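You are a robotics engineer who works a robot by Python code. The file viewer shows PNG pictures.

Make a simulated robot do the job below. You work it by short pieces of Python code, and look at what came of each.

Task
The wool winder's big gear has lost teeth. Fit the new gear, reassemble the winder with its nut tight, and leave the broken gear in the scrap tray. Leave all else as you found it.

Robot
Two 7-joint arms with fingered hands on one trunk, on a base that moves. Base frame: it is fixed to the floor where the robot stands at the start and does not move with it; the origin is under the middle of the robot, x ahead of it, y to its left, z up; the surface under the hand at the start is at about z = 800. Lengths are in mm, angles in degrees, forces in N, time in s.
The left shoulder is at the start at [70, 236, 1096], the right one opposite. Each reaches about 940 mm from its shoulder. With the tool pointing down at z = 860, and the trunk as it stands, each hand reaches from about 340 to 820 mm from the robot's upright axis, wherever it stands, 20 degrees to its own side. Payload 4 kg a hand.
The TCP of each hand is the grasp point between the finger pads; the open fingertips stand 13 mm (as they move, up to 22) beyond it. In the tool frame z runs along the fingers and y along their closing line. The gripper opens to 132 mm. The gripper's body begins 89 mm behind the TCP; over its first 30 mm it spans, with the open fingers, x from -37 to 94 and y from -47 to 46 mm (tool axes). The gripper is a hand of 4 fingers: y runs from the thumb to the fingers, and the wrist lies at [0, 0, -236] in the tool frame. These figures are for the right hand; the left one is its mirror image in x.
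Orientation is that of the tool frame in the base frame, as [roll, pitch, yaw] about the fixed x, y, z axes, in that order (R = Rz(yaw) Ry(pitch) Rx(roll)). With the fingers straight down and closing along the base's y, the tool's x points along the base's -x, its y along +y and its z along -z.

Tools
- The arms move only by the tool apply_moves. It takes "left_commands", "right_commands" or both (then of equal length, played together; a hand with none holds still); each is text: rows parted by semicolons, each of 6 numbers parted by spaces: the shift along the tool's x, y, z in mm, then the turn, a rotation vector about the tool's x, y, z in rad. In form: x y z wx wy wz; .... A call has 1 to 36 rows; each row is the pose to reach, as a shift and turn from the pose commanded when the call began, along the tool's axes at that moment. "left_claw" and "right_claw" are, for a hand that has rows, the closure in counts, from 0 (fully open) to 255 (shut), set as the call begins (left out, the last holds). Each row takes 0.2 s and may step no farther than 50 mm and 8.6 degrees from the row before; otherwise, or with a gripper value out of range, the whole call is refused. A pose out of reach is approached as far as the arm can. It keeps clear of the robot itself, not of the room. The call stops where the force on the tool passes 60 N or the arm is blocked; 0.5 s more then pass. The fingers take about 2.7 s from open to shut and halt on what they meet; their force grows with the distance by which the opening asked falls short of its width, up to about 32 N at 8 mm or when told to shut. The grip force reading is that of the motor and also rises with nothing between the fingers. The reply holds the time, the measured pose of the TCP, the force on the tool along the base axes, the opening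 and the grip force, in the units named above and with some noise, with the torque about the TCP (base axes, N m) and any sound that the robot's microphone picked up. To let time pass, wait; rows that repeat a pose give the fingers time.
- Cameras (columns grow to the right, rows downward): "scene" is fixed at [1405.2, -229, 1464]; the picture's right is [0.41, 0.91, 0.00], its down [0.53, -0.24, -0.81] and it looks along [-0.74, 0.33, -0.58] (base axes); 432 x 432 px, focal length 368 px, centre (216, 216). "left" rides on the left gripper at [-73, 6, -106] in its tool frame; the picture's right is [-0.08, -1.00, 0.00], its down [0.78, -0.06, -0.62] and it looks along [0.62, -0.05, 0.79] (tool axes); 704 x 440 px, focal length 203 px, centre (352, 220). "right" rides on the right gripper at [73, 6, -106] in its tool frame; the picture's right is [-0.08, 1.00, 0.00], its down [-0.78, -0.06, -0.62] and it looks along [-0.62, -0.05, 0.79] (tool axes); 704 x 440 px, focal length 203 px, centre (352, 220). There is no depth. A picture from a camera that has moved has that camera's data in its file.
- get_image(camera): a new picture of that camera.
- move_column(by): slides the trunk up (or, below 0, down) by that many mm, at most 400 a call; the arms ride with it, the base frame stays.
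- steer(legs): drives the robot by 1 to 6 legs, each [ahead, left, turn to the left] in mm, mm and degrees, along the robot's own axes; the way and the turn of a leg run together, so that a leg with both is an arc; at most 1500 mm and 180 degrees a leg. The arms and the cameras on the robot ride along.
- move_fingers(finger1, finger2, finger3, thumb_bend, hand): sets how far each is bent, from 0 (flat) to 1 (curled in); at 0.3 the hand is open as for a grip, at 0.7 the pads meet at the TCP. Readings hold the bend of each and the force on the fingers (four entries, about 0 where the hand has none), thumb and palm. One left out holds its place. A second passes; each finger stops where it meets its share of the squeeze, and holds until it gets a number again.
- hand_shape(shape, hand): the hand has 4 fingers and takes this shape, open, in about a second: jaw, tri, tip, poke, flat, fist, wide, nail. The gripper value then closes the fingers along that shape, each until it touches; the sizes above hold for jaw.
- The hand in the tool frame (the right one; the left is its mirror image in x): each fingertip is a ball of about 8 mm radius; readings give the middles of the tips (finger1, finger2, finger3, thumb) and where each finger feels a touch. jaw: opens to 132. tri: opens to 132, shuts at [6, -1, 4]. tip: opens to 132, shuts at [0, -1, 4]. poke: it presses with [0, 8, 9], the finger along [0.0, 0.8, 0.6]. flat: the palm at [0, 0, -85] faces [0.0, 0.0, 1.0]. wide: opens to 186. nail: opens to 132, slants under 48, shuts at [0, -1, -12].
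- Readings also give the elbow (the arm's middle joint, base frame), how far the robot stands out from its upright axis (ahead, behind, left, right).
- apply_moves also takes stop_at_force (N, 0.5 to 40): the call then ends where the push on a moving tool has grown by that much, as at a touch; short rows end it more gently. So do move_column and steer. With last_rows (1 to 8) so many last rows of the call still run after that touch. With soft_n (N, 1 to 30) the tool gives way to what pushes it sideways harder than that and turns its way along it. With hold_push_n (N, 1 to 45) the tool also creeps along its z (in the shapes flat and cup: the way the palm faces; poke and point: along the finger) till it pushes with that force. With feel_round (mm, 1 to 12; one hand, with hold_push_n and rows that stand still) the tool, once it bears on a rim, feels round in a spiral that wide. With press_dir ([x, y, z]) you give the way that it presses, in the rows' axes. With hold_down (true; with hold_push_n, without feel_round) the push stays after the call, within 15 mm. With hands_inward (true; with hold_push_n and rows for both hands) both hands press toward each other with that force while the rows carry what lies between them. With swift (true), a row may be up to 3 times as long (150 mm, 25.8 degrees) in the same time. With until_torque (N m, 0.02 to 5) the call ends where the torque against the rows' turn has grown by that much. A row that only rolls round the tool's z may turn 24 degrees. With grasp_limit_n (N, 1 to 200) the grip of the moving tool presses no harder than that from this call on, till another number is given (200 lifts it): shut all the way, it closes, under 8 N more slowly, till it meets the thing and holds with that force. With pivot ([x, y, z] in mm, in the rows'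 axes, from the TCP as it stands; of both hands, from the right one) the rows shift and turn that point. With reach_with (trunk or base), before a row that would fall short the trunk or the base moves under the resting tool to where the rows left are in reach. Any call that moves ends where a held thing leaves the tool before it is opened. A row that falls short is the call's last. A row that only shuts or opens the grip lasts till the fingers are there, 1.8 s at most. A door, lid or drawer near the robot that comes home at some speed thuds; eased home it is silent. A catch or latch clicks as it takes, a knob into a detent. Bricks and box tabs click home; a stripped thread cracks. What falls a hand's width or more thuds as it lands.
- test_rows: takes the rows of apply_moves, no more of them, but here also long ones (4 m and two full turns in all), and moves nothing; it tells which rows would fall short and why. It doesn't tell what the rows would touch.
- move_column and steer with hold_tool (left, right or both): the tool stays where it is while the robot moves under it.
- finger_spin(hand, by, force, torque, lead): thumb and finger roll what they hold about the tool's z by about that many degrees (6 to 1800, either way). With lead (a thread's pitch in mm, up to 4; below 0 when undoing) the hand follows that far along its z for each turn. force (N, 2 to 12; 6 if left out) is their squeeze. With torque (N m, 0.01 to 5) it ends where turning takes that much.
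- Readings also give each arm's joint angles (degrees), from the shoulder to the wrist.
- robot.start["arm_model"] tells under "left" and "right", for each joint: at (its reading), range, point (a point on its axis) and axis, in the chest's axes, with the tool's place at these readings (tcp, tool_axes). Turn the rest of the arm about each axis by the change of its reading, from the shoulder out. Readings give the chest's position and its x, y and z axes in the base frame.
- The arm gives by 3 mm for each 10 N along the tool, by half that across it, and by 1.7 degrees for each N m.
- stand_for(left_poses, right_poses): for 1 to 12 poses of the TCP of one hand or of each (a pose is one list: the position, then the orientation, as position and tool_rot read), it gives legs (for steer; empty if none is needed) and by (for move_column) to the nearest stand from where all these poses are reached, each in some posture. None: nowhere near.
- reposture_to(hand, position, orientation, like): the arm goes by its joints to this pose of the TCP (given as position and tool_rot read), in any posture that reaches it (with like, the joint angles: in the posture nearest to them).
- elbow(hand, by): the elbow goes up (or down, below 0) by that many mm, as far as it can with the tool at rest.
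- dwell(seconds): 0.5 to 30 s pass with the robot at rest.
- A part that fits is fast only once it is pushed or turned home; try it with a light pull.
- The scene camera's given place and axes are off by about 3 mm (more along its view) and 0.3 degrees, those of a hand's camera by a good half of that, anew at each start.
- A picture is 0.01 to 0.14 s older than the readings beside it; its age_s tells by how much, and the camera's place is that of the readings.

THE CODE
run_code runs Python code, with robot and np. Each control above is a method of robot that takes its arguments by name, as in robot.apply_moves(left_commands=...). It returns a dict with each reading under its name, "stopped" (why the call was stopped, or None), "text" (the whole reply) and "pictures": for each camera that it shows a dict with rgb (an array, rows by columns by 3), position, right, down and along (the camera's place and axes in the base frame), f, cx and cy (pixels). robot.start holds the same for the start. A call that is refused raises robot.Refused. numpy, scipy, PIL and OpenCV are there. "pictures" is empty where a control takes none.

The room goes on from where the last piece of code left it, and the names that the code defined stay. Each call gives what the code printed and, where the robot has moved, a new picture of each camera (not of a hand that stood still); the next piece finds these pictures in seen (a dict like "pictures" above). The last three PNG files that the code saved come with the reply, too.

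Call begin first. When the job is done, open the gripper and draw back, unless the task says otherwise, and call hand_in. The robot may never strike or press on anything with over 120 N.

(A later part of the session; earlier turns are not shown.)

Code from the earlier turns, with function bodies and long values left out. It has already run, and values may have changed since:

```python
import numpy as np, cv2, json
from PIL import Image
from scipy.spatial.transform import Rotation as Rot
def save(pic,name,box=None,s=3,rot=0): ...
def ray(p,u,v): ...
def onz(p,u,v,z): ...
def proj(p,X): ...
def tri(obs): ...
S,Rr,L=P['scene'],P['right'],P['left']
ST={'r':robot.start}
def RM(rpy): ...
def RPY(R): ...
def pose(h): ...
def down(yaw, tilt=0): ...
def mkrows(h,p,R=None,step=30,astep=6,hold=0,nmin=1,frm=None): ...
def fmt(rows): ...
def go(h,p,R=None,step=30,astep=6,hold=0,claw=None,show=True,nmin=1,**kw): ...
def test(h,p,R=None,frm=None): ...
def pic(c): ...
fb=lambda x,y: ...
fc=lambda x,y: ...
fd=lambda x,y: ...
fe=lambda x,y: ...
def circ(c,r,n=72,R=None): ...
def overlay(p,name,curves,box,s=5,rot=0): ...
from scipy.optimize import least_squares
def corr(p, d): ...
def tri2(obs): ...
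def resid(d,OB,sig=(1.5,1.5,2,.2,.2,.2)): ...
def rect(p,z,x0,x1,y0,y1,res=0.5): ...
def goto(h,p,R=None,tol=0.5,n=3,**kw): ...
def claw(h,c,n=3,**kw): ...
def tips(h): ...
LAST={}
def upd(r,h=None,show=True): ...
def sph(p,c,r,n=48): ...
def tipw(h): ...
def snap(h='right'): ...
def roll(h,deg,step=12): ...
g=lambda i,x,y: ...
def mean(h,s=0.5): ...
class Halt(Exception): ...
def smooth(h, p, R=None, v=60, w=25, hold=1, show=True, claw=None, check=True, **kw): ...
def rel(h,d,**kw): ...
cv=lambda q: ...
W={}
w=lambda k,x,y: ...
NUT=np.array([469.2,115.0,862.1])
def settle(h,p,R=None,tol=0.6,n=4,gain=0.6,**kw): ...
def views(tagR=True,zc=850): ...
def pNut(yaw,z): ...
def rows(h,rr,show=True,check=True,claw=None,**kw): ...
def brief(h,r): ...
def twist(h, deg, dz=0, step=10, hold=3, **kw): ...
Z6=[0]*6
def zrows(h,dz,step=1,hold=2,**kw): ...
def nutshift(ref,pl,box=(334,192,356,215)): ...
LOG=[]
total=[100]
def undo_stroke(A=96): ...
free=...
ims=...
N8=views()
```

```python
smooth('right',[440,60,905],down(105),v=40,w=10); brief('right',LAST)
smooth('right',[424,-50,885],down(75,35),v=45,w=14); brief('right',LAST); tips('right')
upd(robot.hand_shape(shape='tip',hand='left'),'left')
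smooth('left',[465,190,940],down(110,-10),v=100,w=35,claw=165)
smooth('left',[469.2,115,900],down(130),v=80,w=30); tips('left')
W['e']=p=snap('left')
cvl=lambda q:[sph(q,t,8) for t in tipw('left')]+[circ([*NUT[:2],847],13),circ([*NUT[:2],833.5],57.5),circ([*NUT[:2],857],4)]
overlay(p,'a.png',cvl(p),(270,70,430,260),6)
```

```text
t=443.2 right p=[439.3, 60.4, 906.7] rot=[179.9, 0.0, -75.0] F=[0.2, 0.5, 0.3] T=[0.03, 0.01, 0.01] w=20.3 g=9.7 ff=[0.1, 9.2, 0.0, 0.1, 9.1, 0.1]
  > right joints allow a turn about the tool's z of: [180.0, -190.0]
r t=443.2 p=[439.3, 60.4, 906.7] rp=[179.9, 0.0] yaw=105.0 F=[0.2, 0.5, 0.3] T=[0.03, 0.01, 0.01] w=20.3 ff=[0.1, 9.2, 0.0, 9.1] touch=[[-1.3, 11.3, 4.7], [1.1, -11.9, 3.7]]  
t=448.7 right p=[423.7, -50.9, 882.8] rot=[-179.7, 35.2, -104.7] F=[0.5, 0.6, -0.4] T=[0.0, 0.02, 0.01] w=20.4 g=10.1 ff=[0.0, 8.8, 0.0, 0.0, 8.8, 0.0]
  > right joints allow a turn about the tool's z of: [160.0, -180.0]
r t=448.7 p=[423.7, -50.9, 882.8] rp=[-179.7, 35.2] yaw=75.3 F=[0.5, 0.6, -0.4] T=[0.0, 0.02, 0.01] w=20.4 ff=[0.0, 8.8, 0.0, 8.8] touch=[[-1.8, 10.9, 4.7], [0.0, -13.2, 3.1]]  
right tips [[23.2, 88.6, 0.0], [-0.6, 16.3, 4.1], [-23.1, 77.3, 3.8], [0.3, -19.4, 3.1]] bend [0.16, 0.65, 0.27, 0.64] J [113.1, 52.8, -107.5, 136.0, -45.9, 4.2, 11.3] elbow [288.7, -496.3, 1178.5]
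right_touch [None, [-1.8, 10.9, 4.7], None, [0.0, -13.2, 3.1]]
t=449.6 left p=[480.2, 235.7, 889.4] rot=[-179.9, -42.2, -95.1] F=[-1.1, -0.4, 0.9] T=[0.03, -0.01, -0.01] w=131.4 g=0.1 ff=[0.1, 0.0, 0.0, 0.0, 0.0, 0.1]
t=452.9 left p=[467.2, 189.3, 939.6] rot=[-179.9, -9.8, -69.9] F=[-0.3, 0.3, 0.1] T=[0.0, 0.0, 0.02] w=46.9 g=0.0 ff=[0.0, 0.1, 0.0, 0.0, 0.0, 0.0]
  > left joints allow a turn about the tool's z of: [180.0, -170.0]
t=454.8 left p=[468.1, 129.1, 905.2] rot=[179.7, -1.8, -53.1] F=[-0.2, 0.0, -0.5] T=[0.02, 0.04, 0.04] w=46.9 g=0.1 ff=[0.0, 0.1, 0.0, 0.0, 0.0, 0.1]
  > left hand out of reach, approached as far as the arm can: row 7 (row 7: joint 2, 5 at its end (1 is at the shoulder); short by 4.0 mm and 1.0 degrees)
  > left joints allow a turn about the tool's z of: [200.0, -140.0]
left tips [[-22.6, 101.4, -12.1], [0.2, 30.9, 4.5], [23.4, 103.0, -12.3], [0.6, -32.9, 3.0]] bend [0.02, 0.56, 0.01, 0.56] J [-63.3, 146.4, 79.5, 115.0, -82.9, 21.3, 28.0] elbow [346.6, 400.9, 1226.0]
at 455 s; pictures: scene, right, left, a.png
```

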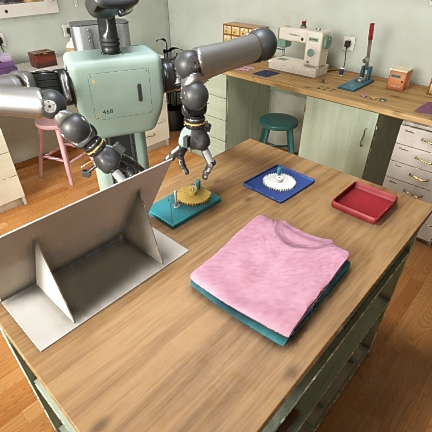

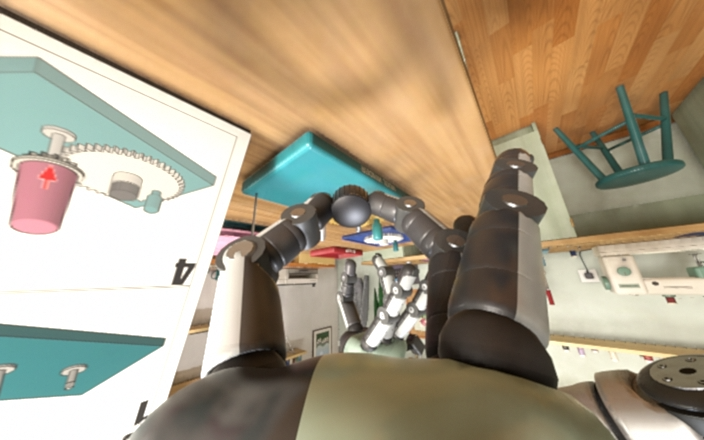

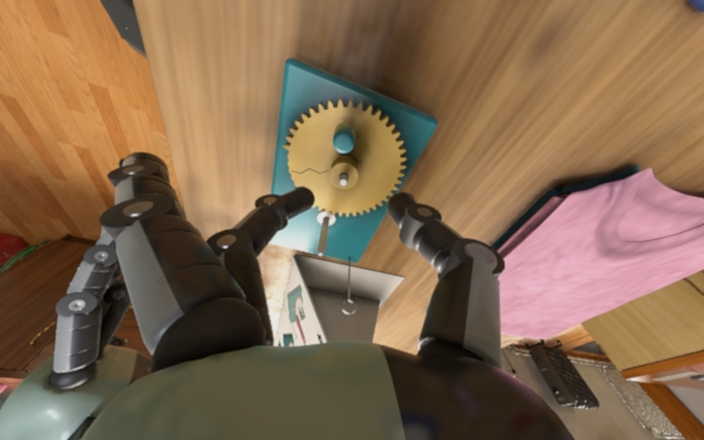

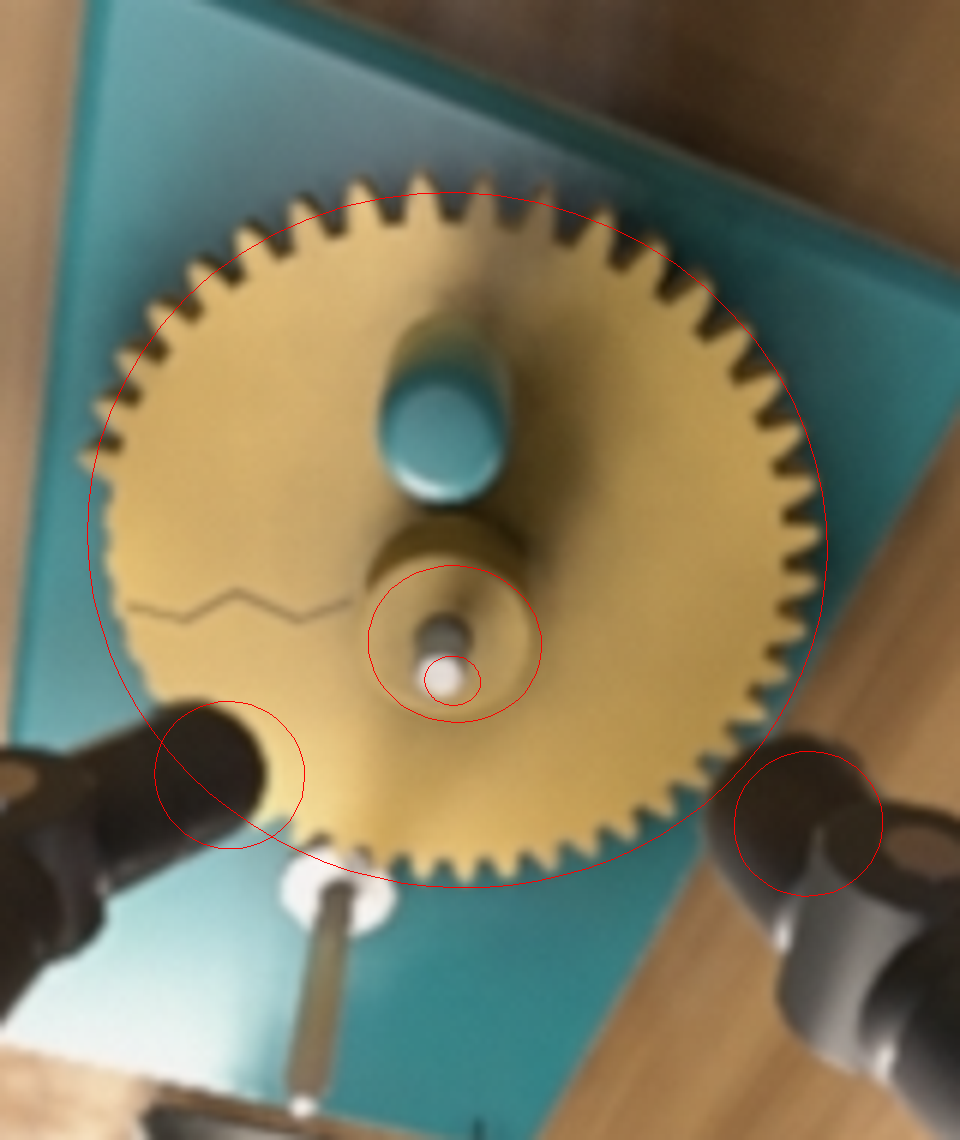

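```python
AM=robot.start['arm_model']
def fk(h,q,full=False):
    m=AM[h]; R=np.eye(3); t=np.zeros(3); pts=[]
    for a0,qq,pt,ax in zip(m['at'],q,m['point'],m['axis']):
        pt=np.array(pt); ax=np.array(ax)/np.linalg.norm(ax)
        pts.append(R@pt+t)
        Rj=Rot.from_rotvec(ax*np.radians(qq-a0)).as_matrix()
        t=t+R@(pt-Rj@pt); R=R@Rj
    C=np.array(ST['r']['chest axes']).T; c=np.array(ST['r']['chest position'])
    p=C@(R@np.array(m['tcp'])+t)+c; Rt=C@R@np.array(m['tool_axes']).T
    return (p,Rt,[C@x+c for x in pts]) if full else (p,Rt)
for h in('left','right'): print(fk(h,ST['r'][h+'_joint angles'])[0],pose(h)[0],RPY(fk(h,ST['r'][h+'_joint angles'])[1]))
def iks(h,p,R,n=40,q0=None,seed=0):
    rg=np.array(AM[h]['range']); mid=rg.mean(1); half=(rg[:,1]-rg[:,0])/2; rs=np.random.RandomState(seed); out=[]
    for i in range(n):
        x0=np.clip(q0,rg[:,0]+1,rg[:,1]-1) if q0 is not None and i==0 else mid+half*rs.uniform(-.8,.8,7)
        def f(q):
            a,B=fk(h,q); return np.r_[a-p,Rot.from_matrix(B@R.T).as_rotvec()*300,0.5*((q-mid)/half)**4]
        s=least_squares(f,x0,bounds=(rg[:,0],rg[:,1]),max_nfev=80)
        e=np.linalg.norm(s.fun[:6])
        if e<2 and not any(np.abs(s.x-o).max()<8 for o in out): out.append(s.x)
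    for q in out: print('  ',q.round(0),'margin',np.min(half-np.abs(q-mid)).round(0),'elbow',fk(h,q,True)[2][3].round(0))
    return out
for nm,p,R in [('winder',[469,115,847],down(130)),('winder hi',[469,115,910],down(130)),('new',[484,431,823],down(150)),('scrap',[690,600,835],down(130)),('scrap2',[670,590,835],down(130))]:
    print(nm); iks('left',np.array(p,float),R,14)
```

```text
[464.8  125.34 907.71] [468.3 128.7 904.9] [179.81  -1.83 -53.27]
[420.94 -54.12 884.26] [424.7 -51.6 882.7] [-179.54   35.33 -104.69]
winder
   [ 123.   26. -120.  115.  -64.   21.   36.] margin 20.0 elbow [ 351.  360. 1259.]
winder hi
   [ 132.   26. -120.  114.  -65.   30.   35.] margin 19.0 elbow [ 323.  358. 1301.]
new
   [-37. 128.  19. 106. -58.  22.  11.] margin 19.0 elbow [ 229.  498. 1258.]
   [121. -11. 123. 106.  57.  23.  58.] margin 12.0 elbow [ 376.  191. 1260.]
   [ 127.   64. -133.  102.  -78.   13.    4.] margin 6.0 elbow [ 222.  533. 1185.]
scrap
scrap2
   [ 79.  28.   2.  16.  30. -96. 163.] margin 9.0 elbow [ 378.  394. 1066.]
   [  77.   33.   11.   18.  -29.  -97. -145.] margin 16.0 elbow [ 359.  425. 1061.]
at 455 s; pictures: none, as the robot has not moved
```

```python
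smooth('left',[460,200,980],down(130),v=120)
smooth('left',[470,300,1010],down(130),v=120)
sol=iks('left',np.array([500,280,1000.]),down(130),12)
for nm,p,R in [('scrap t12',[690,605,840],None)]:
    for tl in (8,15):
        R=Rot.from_rotvec(np.radians(tl)*np.array([np.sin(np.radians(31)),-np.cos(np.radians(31)),0])).as_matrix()@down(121)
        print(tl,R[:,2]); iks('left',np.array(p,float),R,12)
```

```text
t=457.0 left p=[459.9, 198.4, 979.7] rot=[179.8, 0.1, -49.9] F=[-0.2, -0.1, -0.3] T=[-0.03, -0.01, -0.02] w=46.9 g=0.1 ff=[0.0, 0.1, 0.1, 0.0, 0.1, 0.0]
  > left joints allow a turn about the tool's z of: [190.0, -150.0]
t=458.7 left p=[469.0, 299.0, 1011.1] rot=[-179.8, 0.1, -49.9] F=[0.2, -0.6, 0.6] T=[0.01, 0.01, -0.02] w=46.9 g=0.1 ff=[0.0, 0.0, 0.0, 0.0, 0.0, 0.0]
  > left joints allow a turn about the tool's z of: [180.0, -170.0]
   [-29. 144.  40. 105. -72.  42.   5.] margin 3.0 elbow [ 236.  419. 1339.]
   [ 148.   37. -137.  104.  -75.   41.    4.] margin 9.0 elbow [ 241.  426. 1330.]
   [153. -22. 142. 107.  55.  48.  57.] margin 1.0 elbow [ 244.  118. 1375.]
8 [ 0.12  0.07 -0.99]
   [ 77.  26.   5.  19.  40. -90. 144.] margin 17.0 elbow [ 380.  389. 1057.]
   [  76.   34.    9.   19.  -40.  -90. -144.] margin 17.0 elbow [ 354.  433. 1057.]
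15 [ 0.22  0.13 -0.97]
   [-65. 145.  11.  47. -34.  44. -29.] margin 1.0 elbow [ 345.  426. 1189.]
   [ 72.  24.   8.  30.  61. -87. 124.] margin 23.0 elbow [ 380.  377. 1024.]
   [ 102.   35. -135.   23.  -66.   33.  -62.] margin 12.0 elbow [ 365.  415. 1133.]
   [103.  24. 127.  30.  62.  35.  56.] margin 20.0 elbow [ 374.  396. 1146.]
   [  70.   36.   10.   29.  -62.  -86. -123.] margin 22.0 elbow [ 343.  441. 1029.]
   [  79.   39.  -10.   17.  -69.  -71. -114.] margin 15.0 elbow [ 345.  447. 1074.]
at 459 s; pictures: scene, left
```

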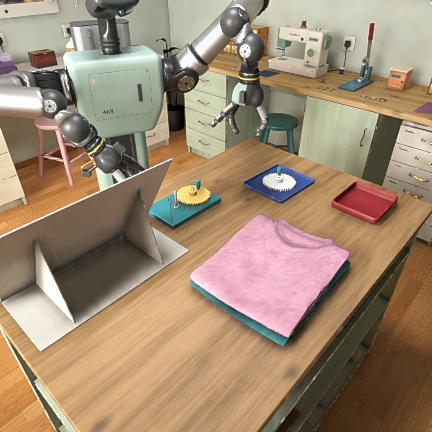

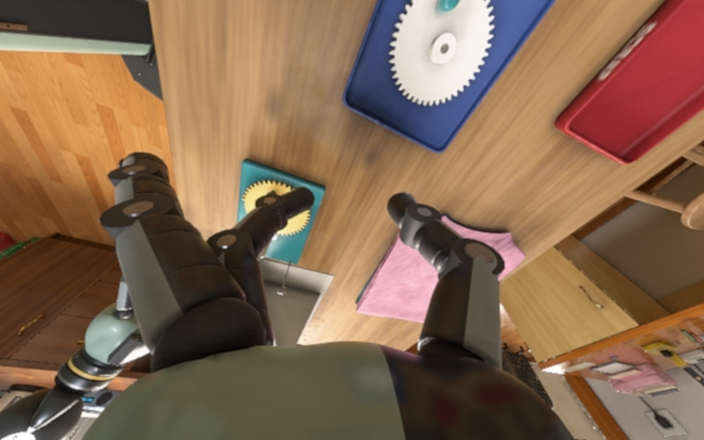

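```python
try:
    r=upd(robot.reposture_to(hand='left',position=[490,280,1010],orientation=list(RPY(down(130))),like=[148,33,-135,104,-72,41,6]),'left'); tips('left')
except robot.Refused as e: print('refused',e)
mean('right')
```

```text
t=466.0 left p=[491.1, 279.7, 1009.1] rot=[179.8, -0.2, -50.0] F=[-0.5, -0.6, 0.9] T=[-0.02, 0.0, 0.02] w=46.9 g=0.1 ff=[0.0, 0.0, 0.0, 0.0, 0.0, 0.0]
left tips [[-22.6, 101.4, -12.1], [0.2, 30.9, 4.5], [23.4, 103.0, -12.3], [0.6, -32.9, 3.0]] bend [0.02, 0.56, 0.01, 0.56] J [150.9, 37.9, -136.4, 106.3, -75.8, 41.8, 4.4] elbow [231.1, 435.2, 1336.0]
right pos [424.7, -51.3, 882.7] rot [-179.6, 35.2, -104.7] meanF [-0.04, 0.1, 0.0] T [0.03, 0.01, 0.0] w 20.5 ff [0.0, 8.6, 0.0, 0.0, 8.6, 0.0] touch [None, [-0.7, 11.7, 4.1], None, [0.6, -12.0, 3.1]]
at 467 s; pictures: scene, left
```

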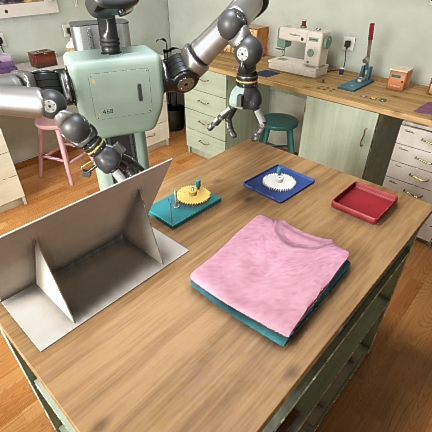

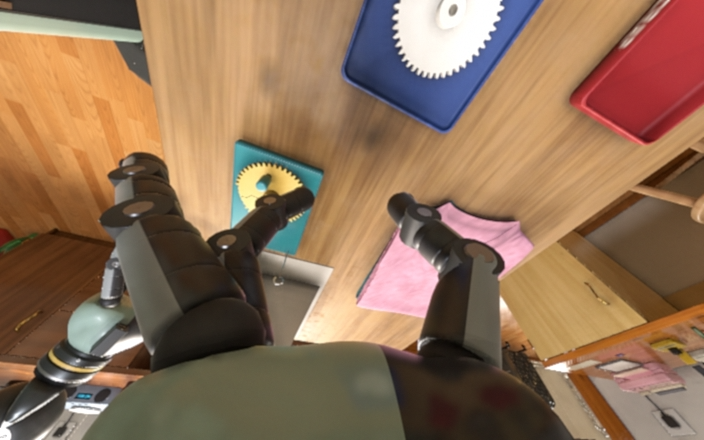

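```python
def lean(yaw,tl,head):
    a=np.radians(head); return Rot.from_rotvec(np.radians(tl)*np.array([np.sin(a),-np.cos(a),0])).as_matrix()@down(yaw)
smooth('left',[600,480,960],down(150),v=130); tips('left')
W['f']=snap('left')
smooth('left',[670,585,930],lean(170,12,31),v=100); tips('left')
W['g']=snap('left')
Image.fromarray(W['f']['rgb']).resize((1408,880),Image.BICUBIC).save('a.png'); Image.fromarray(W['g']['rgb']).resize((1408,880),Image.BICUBIC).save('b.png')
for tl in (0,4,8,12): print(tl); test('left',[680,595,835],lean(170,tl,31))
```

```text
t=470.4 left p=[598.0, 481.0, 963.0] rot=[-179.7, 0.2, -30.1] F=[-0.3, -0.1, -1.2] T=[-0.04, 0.02, -0.02] w=46.9 g=0.0 ff=[0.0, 0.0, 0.0, 0.0, 0.1, 0.0]
  > left joints allow a turn about the tool's z of: [150.0, -190.0]
left tips [[-22.6, 101.4, -12.1], [0.2, 30.9, 4.5], [23.4, 103.0, -12.3], [0.6, -32.9, 3.0]] bend [0.02, 0.56, 0.01, 0.56] J [132.0, 36.8, -147.5, 61.3, -81.7, 41.5, -19.4] elbow [301.7, 432.5, 1268.2]
t=474.4 left p=[670.4, 584.2, 929.7] rot=[-172.2, -9.0, -10.4] F=[0.4, 0.4, 0.8] T=[0.01, 0.0, -0.02] w=46.9 g=0.1 ff=[0.0, 0.0, 0.0, 0.0, 0.0, 0.0]
  > left joints allow a turn about the tool's z of: [160.0, -190.0]
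left tips [[-22.6, 101.4, -12.1], [0.2, 30.9, 4.5], [23.4, 103.0, -12.3], [0.6, -32.9, 3.0]] bend [0.02, 0.56, 0.01, 0.56] J [115.5, 33.7, -146.3, 30.8, -73.9, 41.1, -12.5] elbow [351.6, 412.8, 1194.1]
0
left hand would fall short: row 1, 2 (row 1: joint 3 at its end (1 is at the shoulder); short by 38.0 mm and 5.0 degrees; another posture of the arm reaches the last pose; with reach_with the robot looks for a place from which the rows are in reach)
left fingertips at the last pose, as now bent (base frame): [[641.0, 500.0, 846.0], [676.0, 566.0, 830.0], [686.0, 491.0, 846.0], [687.0, 629.0, 832.0]]
4
left hand would fall short: row 1, 2 (row 1: joint 3 at its end (1 is at the shoulder); short by 32.0 mm and 3.0 degrees; another posture of the arm reaches the last pose; with reach_with the robot looks for a place from which the rows are in reach)
left fingertips at the last pose, as now bent (base frame): [[640.0, 499.0, 840.0], [676.0, 566.0, 828.0], [685.0, 490.0, 843.0], [687.0, 629.0, 833.0]]
8
left hand would fall short: row 2 (row 2: joint 3 at its end (1 is at the shoulder); short by 48.0 mm and 2.0 degrees; another posture of the arm reaches the last pose; with reach_with the robot looks for a place from which the rows are in reach)
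left fingertips at the last pose, as now bent (base frame): [[640.0, 499.0, 834.0], [676.0, 566.0, 827.0], [685.0, 490.0, 839.0], [687.0, 629.0, 835.0]]
12
every row is in reach
left fingertips at the last pose, as now bent (base frame): [[640.0, 499.0, 828.0], [677.0, 566.0, 825.0], [684.0, 490.0, 836.0], [687.0, 629.0, 836.0]]
at 475 s; pictures: scene, left, a.png, b.png
```

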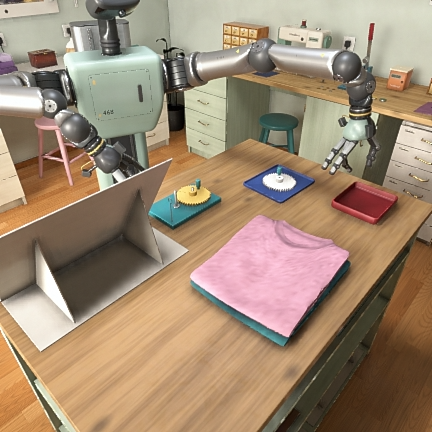

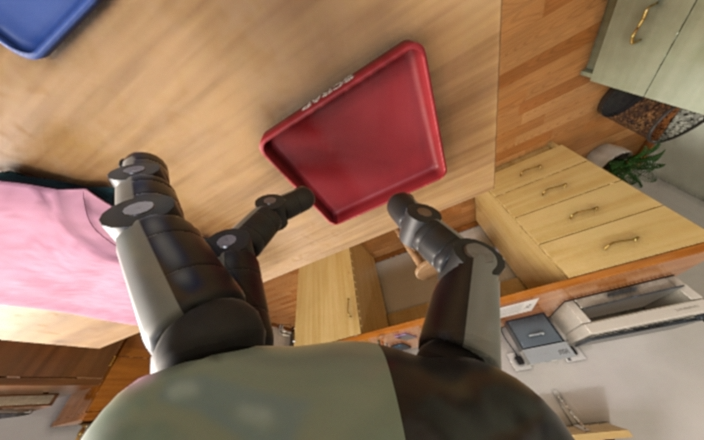

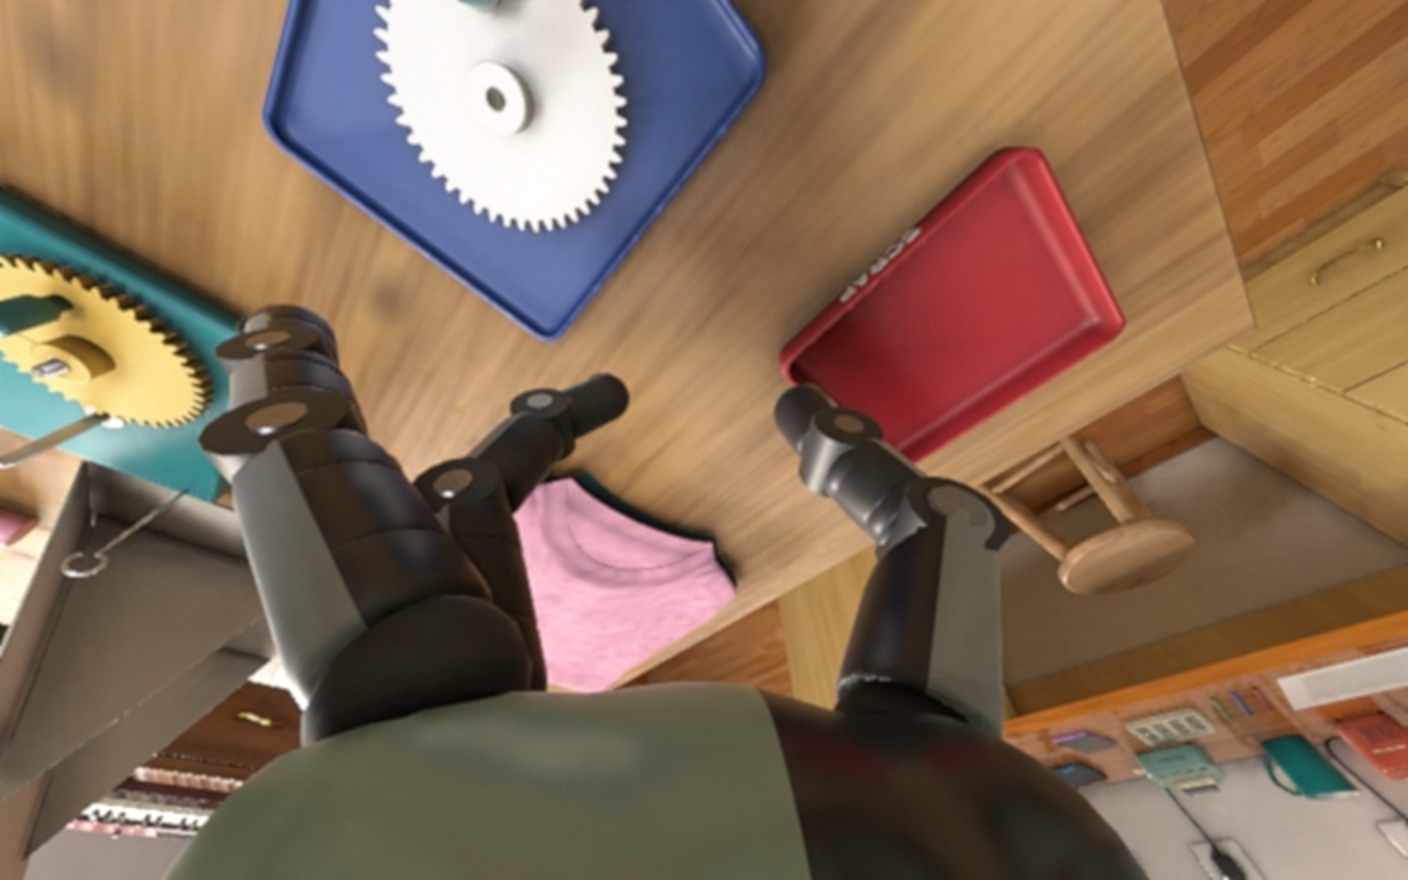

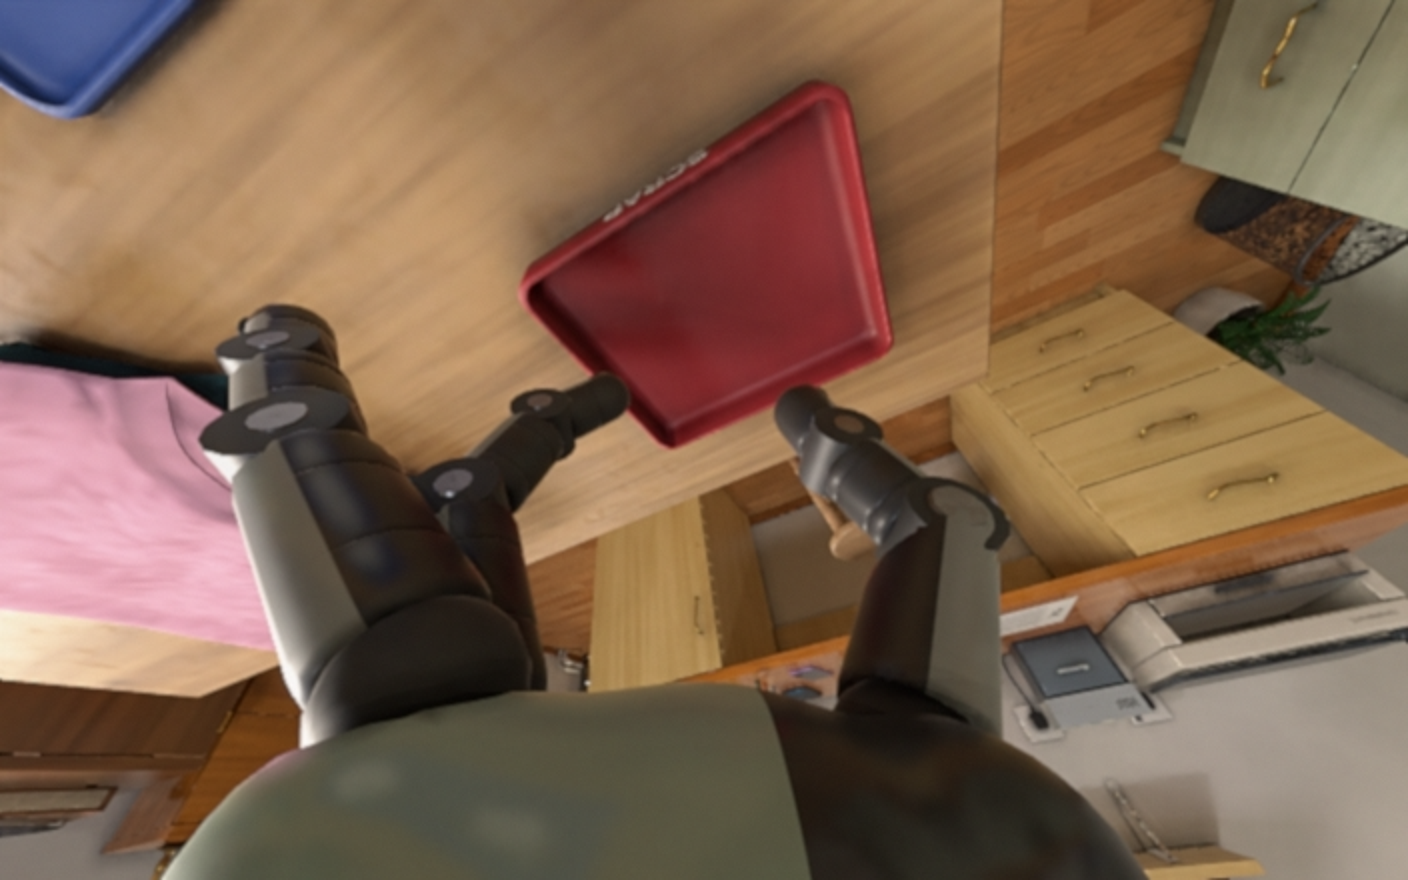

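```python
f=lambda k,x,y:(W[k],x/2,y/2)
cs=[]
for o in ([f('f',784,362),f('g',522,292),(S,995/3,120+245/3)],[f('f',1030,150),f('g',835,85),(S,1070/3,120+184/3)],[f('f',1122,325),f('g',890,348),(S,1193/3,120+232/3)],[f('g',672,445),(S,1128/3,120+300/3)]):
    X,e=tri(o); print(X,e); cs.append(X)
cs=np.array(cs); TC=cs.mean(0); print(TC,np.linalg.norm(cs[1]-cs[0]),np.linalg.norm(cs[2]-cs[1]),np.degrees(np.arctan2(*(cs[1]-cs[0])[[1,0]])))
for yw in (170,200,215):
  for tl in (10,14,18): 
    r=robot.test_rows(left_commands=fmt(mkrows('left',[TC[0]-3,TC[1]-10,832],lean(yw,tl,31),50,8))); print(yw,tl,r['text'][:110],r['text'].split('\n')[-1][-110:])
```

```text
[671.89 505.17 820.8 ] [array([-1.5,  0.9]), array([-1.2, -2.6]), array([ 1.2, -0.1])]
[610.5  653.18 826.48] [array([-1. , -0.5]), array([1. , 1.7]), array([-0.1, -0.1])]
[739.5  709.11 823.54] [array([-1. ,  0.5]), array([ 0. , -0.7]), array([ 0.4, -0.2])]
[802.72 561.04 820.54] [array([-1.2, -0.8]), array([ 0.8, -0.2])]
[706.15 607.12 822.84] 160.33596126512984 140.63722278723597 112.52755063882752
170 10 left hand would fall short: row 2, 3 (row 2: joint 3 at its end (1 is at the shoulder); short by 34.0 mm and 1 ent (base frame): [[663.0, 501.0, 828.0], [700.0, 568.0, 823.0], [708.0, 492.0, 834.0], [710.0, 631.0, 833.0]]
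170 14 every row is in reach
left fingertips at the last pose, as now bent (base frame): [[663.0, 502.0, 822.0], [700 ent (base frame): [[663.0, 502.0, 822.0], [700.0, 569.0, 822.0], [708.0, 492.0, 831.0], [710.0, 631.0, 834.0]]
170 18 every row is in reach
left fingertips at the last pose, as now bent (base frame): [[664.0, 502.0, 817.0], [701 ent (base frame): [[664.0, 502.0, 817.0], [701.0, 569.0, 821.0], [708.0, 492.0, 827.0], [710.0, 631.0, 836.0]]
200 10 left hand would fall short: row 2, 3, 4 (row 2: joint 3 at its end (1 is at the shoulder); short by 17.0 mm an ent (base frame): [[716.0, 494.0, 836.0], [716.0, 570.0, 826.0], [759.0, 508.0, 844.0], [693.0, 629.0, 830.0]]
200 14 every row is in reach
left fingertips at the last pose, as now bent (base frame): [[716.0, 494.0, 833.0], [716 ent (base frame): [[716.0, 494.0, 833.0], [716.0, 570.0, 825.0], [758.0, 508.0, 844.0], [693.0, 629.0, 830.0]]
200 18 every row is in reach
left fingertips at the last pose, as now bent (base frame): [[716.0, 494.0, 830.0], [716 ent (base frame): [[716.0, 494.0, 830.0], [716.0, 570.0, 825.0], [758.0, 507.0, 844.0], [693.0, 630.0, 831.0]]
215 10 left hand would fall short: row 3, 4, 5, 6 (row 3: joint 3 at its end (1 is at the shoulder); short by 18.0 mm ent (base frame): [[742.0, 500.0, 841.0], [723.0, 573.0, 827.0], [780.0, 526.0, 849.0], [686.0, 626.0, 828.0]]
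215 14 every row is in reach
left fingertips at the last pose, as now bent (base frame): [[742.0, 500.0, 839.0], [723 ent (base frame): [[742.0, 500.0, 839.0], [723.0, 573.0, 827.0], [779.0, 525.0, 851.0], [686.0, 626.0, 828.0]]
215 18 every row is in reach
left fingertips at the last pose, as now bent (base frame): [[741.0, 500.0, 838.0], [723 ent (base frame): [[741.0, 500.0, 838.0], [723.0, 574.0, 828.0], [777.0, 524.0, 853.0], [686.0, 626.0, 828.0]]
at 475 s; pictures: scene
```

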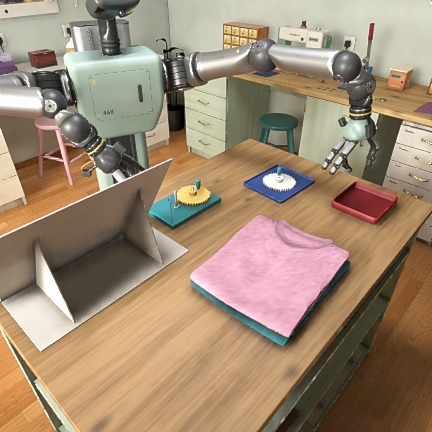

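```python
smooth('left',[600,450,950],down(160,-14),v=130)
smooth('left',[490,220,930],down(130,-14),v=130); tips('left')
RL=down(130,-14)
def pL(c,R,off=(0,-1,3.5)): return np.array(c,float)-R@np.array(off)
smooth('left',pL([*NUT[:2],885],RL),RL,v=80); tips('left')
settle('left',pL([*NUT[:2],885],RL),RL,tol=1)
claw('left',185)
W['h']=p=snap('left')
overlay(p,'a.png',cvl(p),(270,70,430,260),6)
```

```text
t=477.6 left p=[600.1, 451.0, 948.3] rot=[-179.7, -14.1, -19.9] F=[-0.2, 0.2, 0.1] T=[0.0, -0.03, -0.01] w=46.9 g=0.1 ff=[0.0, 0.1, 0.1, 0.1, 0.1, 0.0]
  > left joints allow a turn about the tool's z of: [180.0, -170.0]
t=482.0 left p=[490.3, 220.8, 931.2] rot=[180.0, -13.8, -50.2] F=[0.2, 0.2, -0.1] T=[-0.02, 0.0, -0.01] w=46.9 g=0.2 ff=[0.0, 0.0, 0.1, 0.0, 0.0, 0.1]
  > left joints allow a turn about the tool's z of: [190.0, -150.0]
left tips [[-22.6, 101.4, -12.1], [0.2, 30.9, 4.5], [23.4, 103.0, -12.3], [0.6, -32.9, 3.0]] bend [0.02, 0.56, 0.01, 0.56] J [131.6, 53.4, -115.9, 120.5, -71.0, 21.1, 18.0] elbow [253.1, 497.3, 1241.9]
t=484.8 left p=[467.8, 113.3, 887.5] rot=[-179.9, -14.1, -50.1] F=[-0.6, -0.5, 0.3] T=[0.03, -0.01, -0.02] w=46.9 g=0.0 ff=[0.0, 0.0, 0.0, 0.1, 0.1, 0.1]
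  > left joints allow a turn about the tool's z of: [210.0, -130.0]
left tips [[-22.6, 101.4, -12.1], [0.2, 30.9, 4.5], [23.4, 103.0, -12.3], [0.6, -32.9, 3.0]] bend [0.02, 0.56, 0.01, 0.56] J [124.5, 39.6, -112.6, 125.8, -63.0, 12.9, 37.2] elbow [313.2, 433.9, 1246.9]
settled left [467.2 114.7 888.5] [-179.9  -14.2  -50.1] err [-0.69 -0.31  0.1 ] 1
t=486.6 left p=[467.2, 114.7, 888.4] rot=[-179.9, -14.1, -50.1] F=[-0.9, -0.4, 0.2] T=[-0.01, 0.01, 0.01] w=35.8 g=0.1 ff=[0.0, 0.0, 0.0, 0.0, 0.0, 0.0]
  > left joints allow a turn about the tool's z of: [210.0, -130.0]
at 487 s; pictures: scene, left, a.png
```

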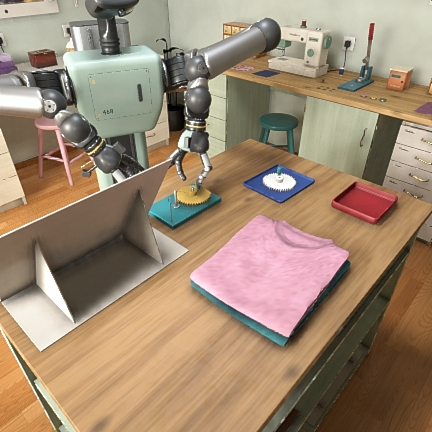

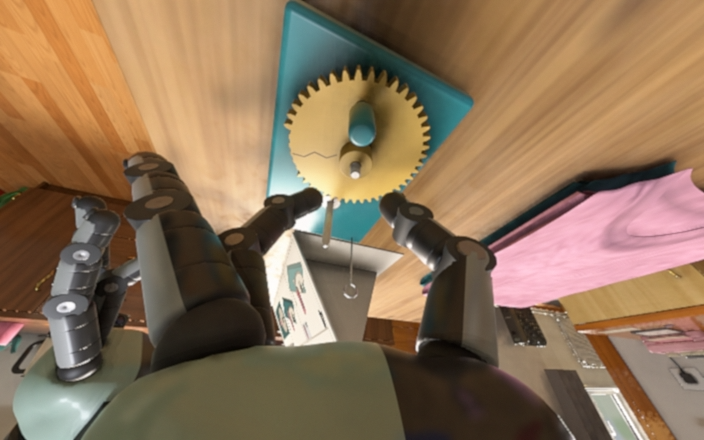

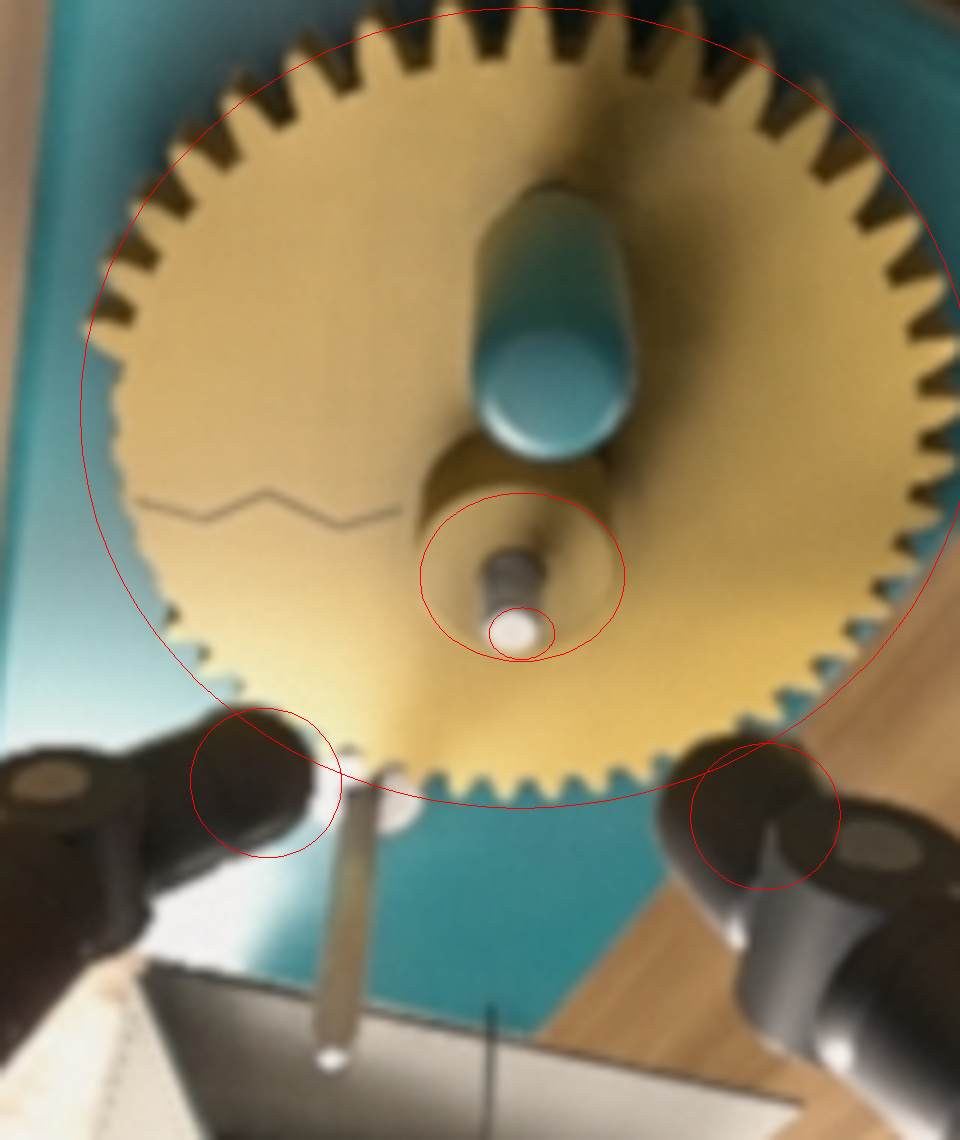

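```python
DL=np.array([3.2,0.6,0,0,0,0])
q=corr(W['h'],DL); print(onz(q,355.5,175.3,857),onz(q,355.5,165.3,847))
q2=corr(W['e'],DL); print(onz(q2,270+441/6,70+676/6,857))
print(tri([(q,355.5,175.3),(q2,270+441/6,70+676/6),]))
NL=onz(q,355.5,175.3,857)
smooth('left',pL([*NL[:2],858],RL),RL,v=30)
settle('left',pL([*NL[:2],856],RL),RL,tol=0.8)
W['i']=p=snap('left'); q=corr(p,DL)
cvl=lambda q:[sph(q,t,8) for t in tipw('left')]+[circ([*NL[:2],847],13),circ([*NL[:2],833.5],57.5),circ([*NL[:2],857],4)]
overlay(q,'a.png',cvl(q),(270,100,430,260),6)
```

```text
[470.95 116.22 857.  ] [469.96 117.12 847.  ]
[470.25 116.13 857.  ]
(array([469.58, 117.37, 859.26]), [array([-0.3,  0.1]), array([ 0.2, -0.1])])
t=489.0 left p=[469.9, 117.6, 862.0] rot=[-179.9, -14.1, -50.1] F=[-0.1, -0.3, 0.5] T=[0.0, -0.04, 0.03] w=35.8 g=0.1 ff=[0.1, 0.0, 0.1, 0.1, 0.0, 0.1]
  > left joints allow a turn about the tool's z of: [210.0, -140.0]
settled left [469.  118.3 857.3] [-179.8  -14.2  -49.9] err [-0.64  2.07 -2.1 ] 3
at 493 s; pictures: scene, left, a.png
```

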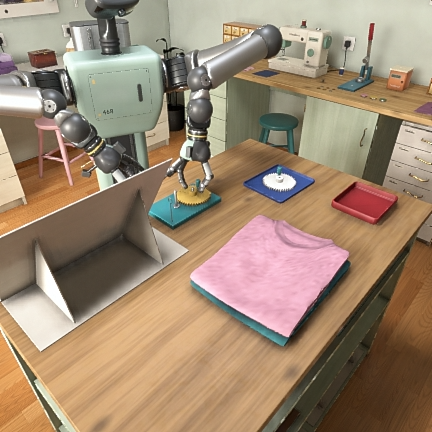

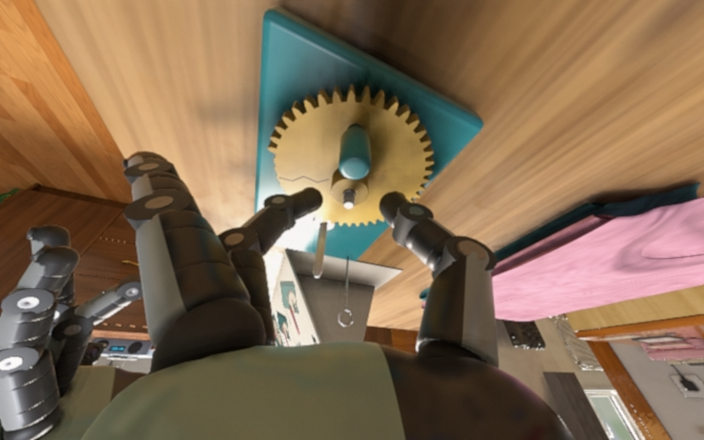

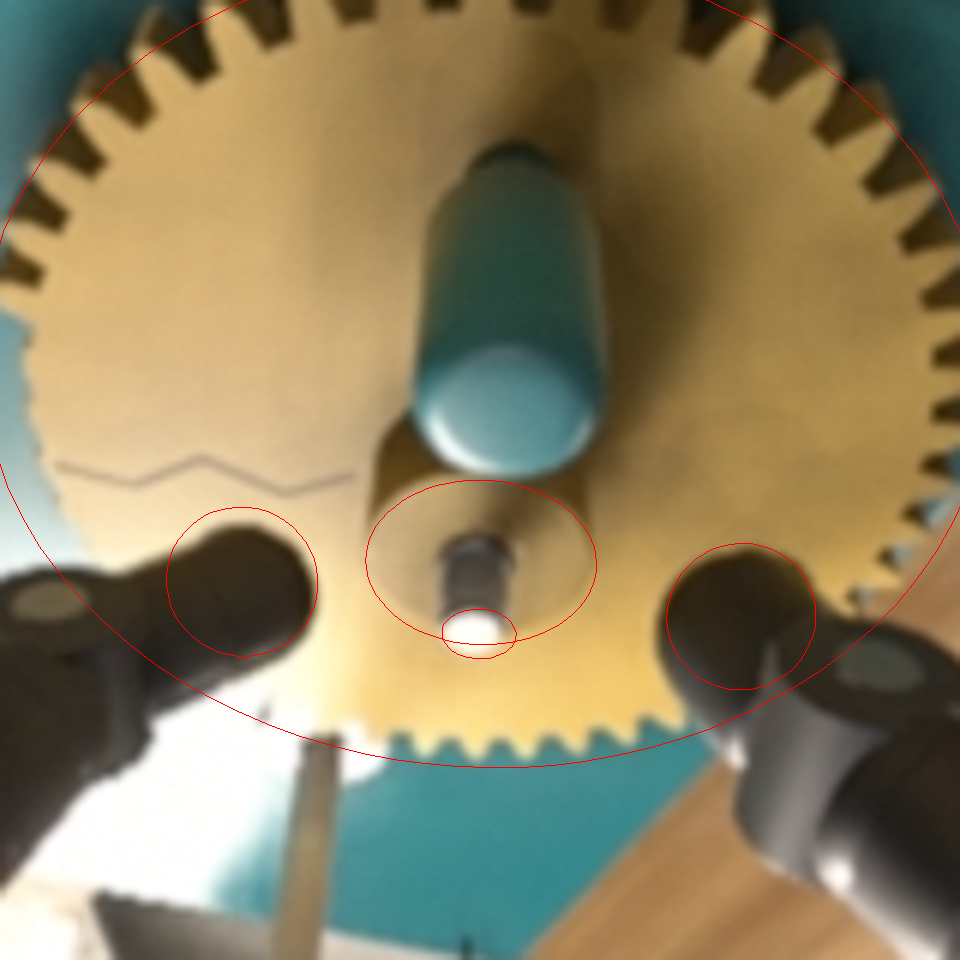

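```python
NL=np.array([470.3,116.6,857])
e=pL([*NL[:2],848],RL)-pose('left')[0]; print(e)
go('left',pose('left')[0]+e,RL,step=1.5,hold=2,stop_at_force=3)
mean('left')
r=go('left',pose('left')[0]+[0,0,-10],step=0.6,hold=0,stop_at_force=2)
mean('left'); tips('left'); print(tipw('left'))
W['j']=p=snap('left'); q=corr(p,DL)
overlay(q,'a.png',cvl(q),(270,100,430,260),6)
```

```text
[-0.01 -1.99 -6.1 ]
t=494.1 left p=[467.9, 116.2, 852.4] rot=[-180.0, -14.1, -50.4] F=[1.2, 0.1, -0.4] T=[0.01, 0.0, -0.02] w=35.8 g=0.1 ff=[0.0, 0.1, 0.1, 0.0, 0.0, 0.0]
  > left joints allow a turn about the tool's z of: [210.0, -140.0]
left pos [468.0, 116.2, 852.5] rot [-180.0, -14.2, -50.4] meanF [-0.19, -0.13, -0.33] T [0.01, 0.01, 0.03] w 35.8 ff [0.0, 0.0, 0.0, 0.1, 0.0, 0.0] touch None
t=497.8 left p=[468.4, 115.5, 847.9] rot=[-180.0, -14.1, -50.4] F=[-0.2, 0.0, 1.0] T=[-0.01, -0.02, -0.01] w=35.8 g=0.0 ff=[0.0, 0.1, 0.1, 0.0, 0.0, 0.0]
STOPPED: stopped in row 13 (left hand): the force on the tool changed by as much as was asked; the commanded pose now lies on the row's line, as far along as the tool got
  > left joints allow a turn about the tool's z of: [210.0, -140.0]
  > stopped in row 13 (left hand): the force on the tool changed by as much as was asked; the commanded pose now lies on the row's line, as far along as the tool got
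left pos [468.4, 115.4, 847.9] rot [-180.0, -14.2, -50.4] meanF [-0.18, 0.41, 0.07] T [-0.03, 0.05, 0.04] w 35.8 ff [0.1, 0.1, 0.0, 0.0, 0.0, 0.0] touch None
left tips [[-22.7, 101.5, -11.3], [0.4, 25.8, 4.7], [23.1, 101.6, -11.1], [0.3, -28.5, 4.3]] bend [0.01, 0.59, 0.01, 0.59] J [119.4, 39.6, -114.5, 125.8, -61.0, 7.0, 35.6] elbow [328.5, 434.4, 1224.1]
[array([374.4 ,  69.79, 853.29]), array([449.5 ,  97.77, 843.44]), array([402.65,  35.48, 864.33]), array([491.22, 132.53, 843.8 ])]
at 499 s; pictures: scene, left, a.png
```

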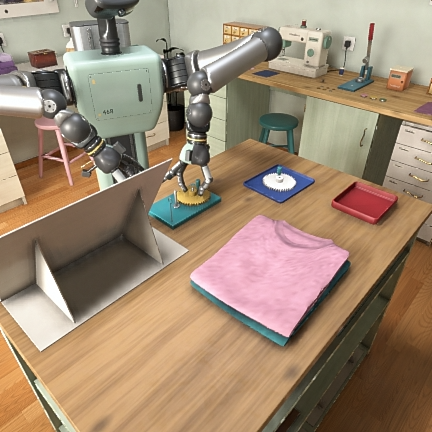

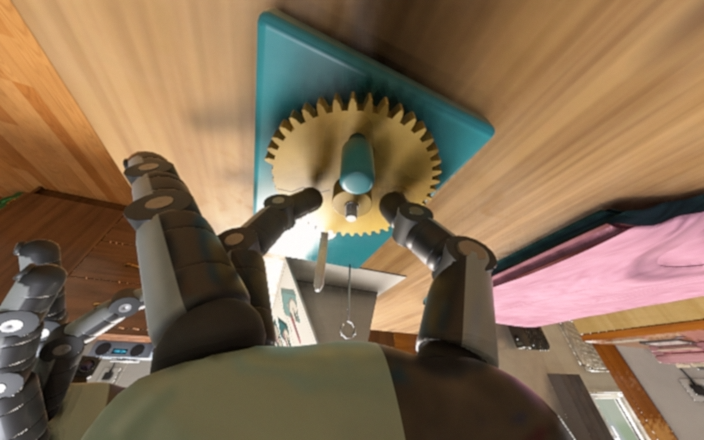

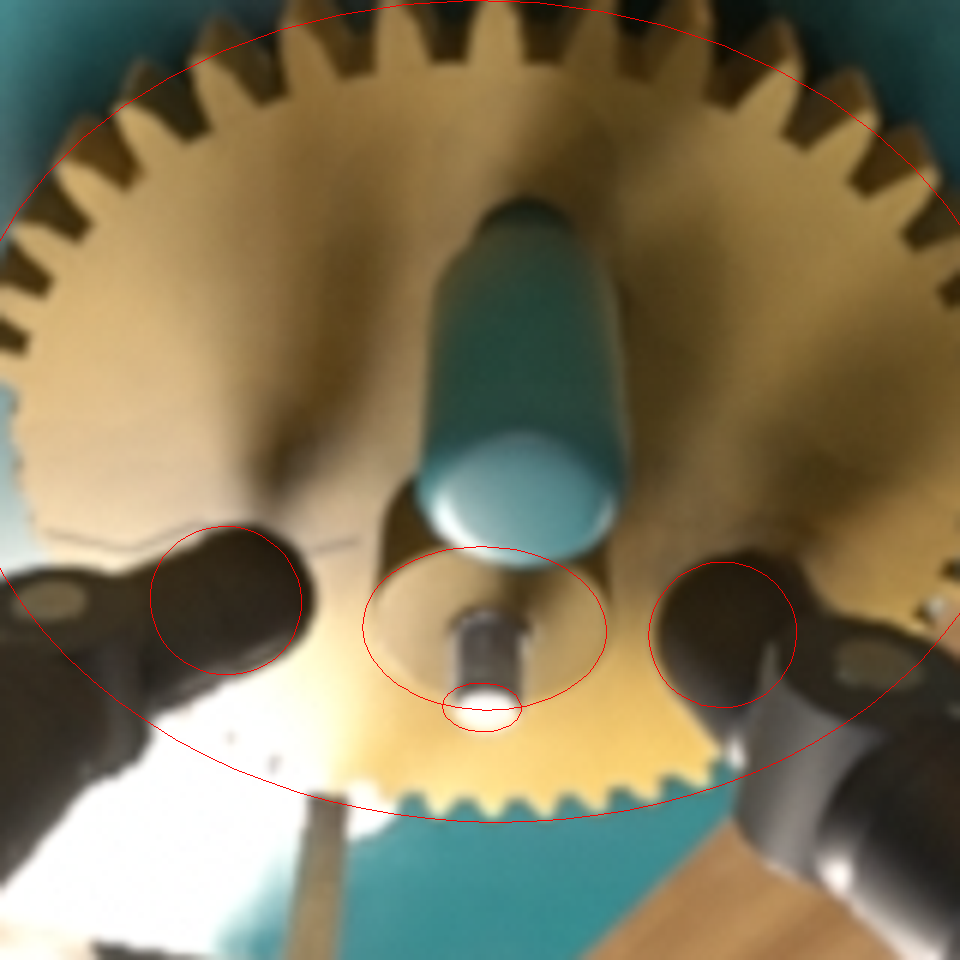

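```python
rows('left',[Z6]*8,claw=255,grasp_limit_n=14); rows('left',[Z6]*4); tips('left')
OLDG=pose('left'); W['k']=snap('left')
def lift(h,dz,step=1,hold=3,**kw):
    d=pose(h)[1].T@np.array([0,0,dz]); n=int(np.ceil(abs(dz)/step)); rr=[np.r_[d*(i+1)/n,0,0,0] for i in range(n)]
    return rows(h,rr+[rr[-1]]*hold,**kw)
def shift(h,dv,step=1,hold=3,**kw):
    d=pose(h)[1].T@np.array(dv,float); n=int(np.ceil(np.linalg.norm(d)/step)); rr=[np.r_[d*(i+1)/n,0,0,0] for i in range(n)]
    return rows(h,rr+[rr[-1]]*hold,**kw)
lift('left',5,stop_at_force=6)
W['l']=snap('left')
def pair(a,b,box=(270,100,430,260),s=5,name='a.png'):
    Image.fromarray(np.hstack([np.array(Image.fromarray(p['rgb']).crop(box).resize((int((box[2]-box[0])*s),int((box[3]-box[1])*s)),Image.BICUBIC)) for p in (a,b)])).save(name)
pair(W['k'],W['l'])
```

```text
l t=501.4 p=[468.9, 115.1, 847.6] rp=[-180.0, -14.2] yaw=129.6 F=[0.89, -0.57, 0.14]m T=[0.0, 0.01, -0.01] w=21.7 ff=[0.0, 11.8, 0.1, 13.3] touch=[[-1.4, 13.1, 3.8], [-0.9, -13.7, 4.1]]  
l t=502.3 p=[468.9, 115.1, 847.6] rp=[-180.0, -14.2] yaw=129.6 F=[1.97, -1.27, 0.23]m T=[-0.05, -0.04, 0.01] w=21.7 ff=[0.1, 11.9, 0.0, 13.2] touch=[[-2.2, 12.9, 3.4], [-0.6, -13.5, 3.5]]  
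left tips [[-22.9, 78.0, 2.5], [0.0, 16.5, 5.8], [23.4, 82.8, 2.1], [0.3, -20.2, 3.5]] bend [0.26, 0.65, 0.21, 0.63] J [119.4, 39.6, -114.5, 125.8, -61.0, 7.0, 35.6] elbow [328.5, 434.4, 1224.1]
left_touch [None, [-2.2, 12.9, 3.4], None, [-0.6, -13.5, 3.5]]
l t=504.6 p=[469.6, 115.7, 851.2] rp=[-180.0, -14.2] yaw=129.6 F=[0.56, -0.9, -1.1]m T=[-0.05, 0.04, -0.03] w=21.7 ff=[0.0, 11.8, 0.0, 12.7] touch=[[-1.7, 13.1, 4.0], [-0.7, -13.7, 2.6]]
at 505 s; pictures: scene, left, a.png
```

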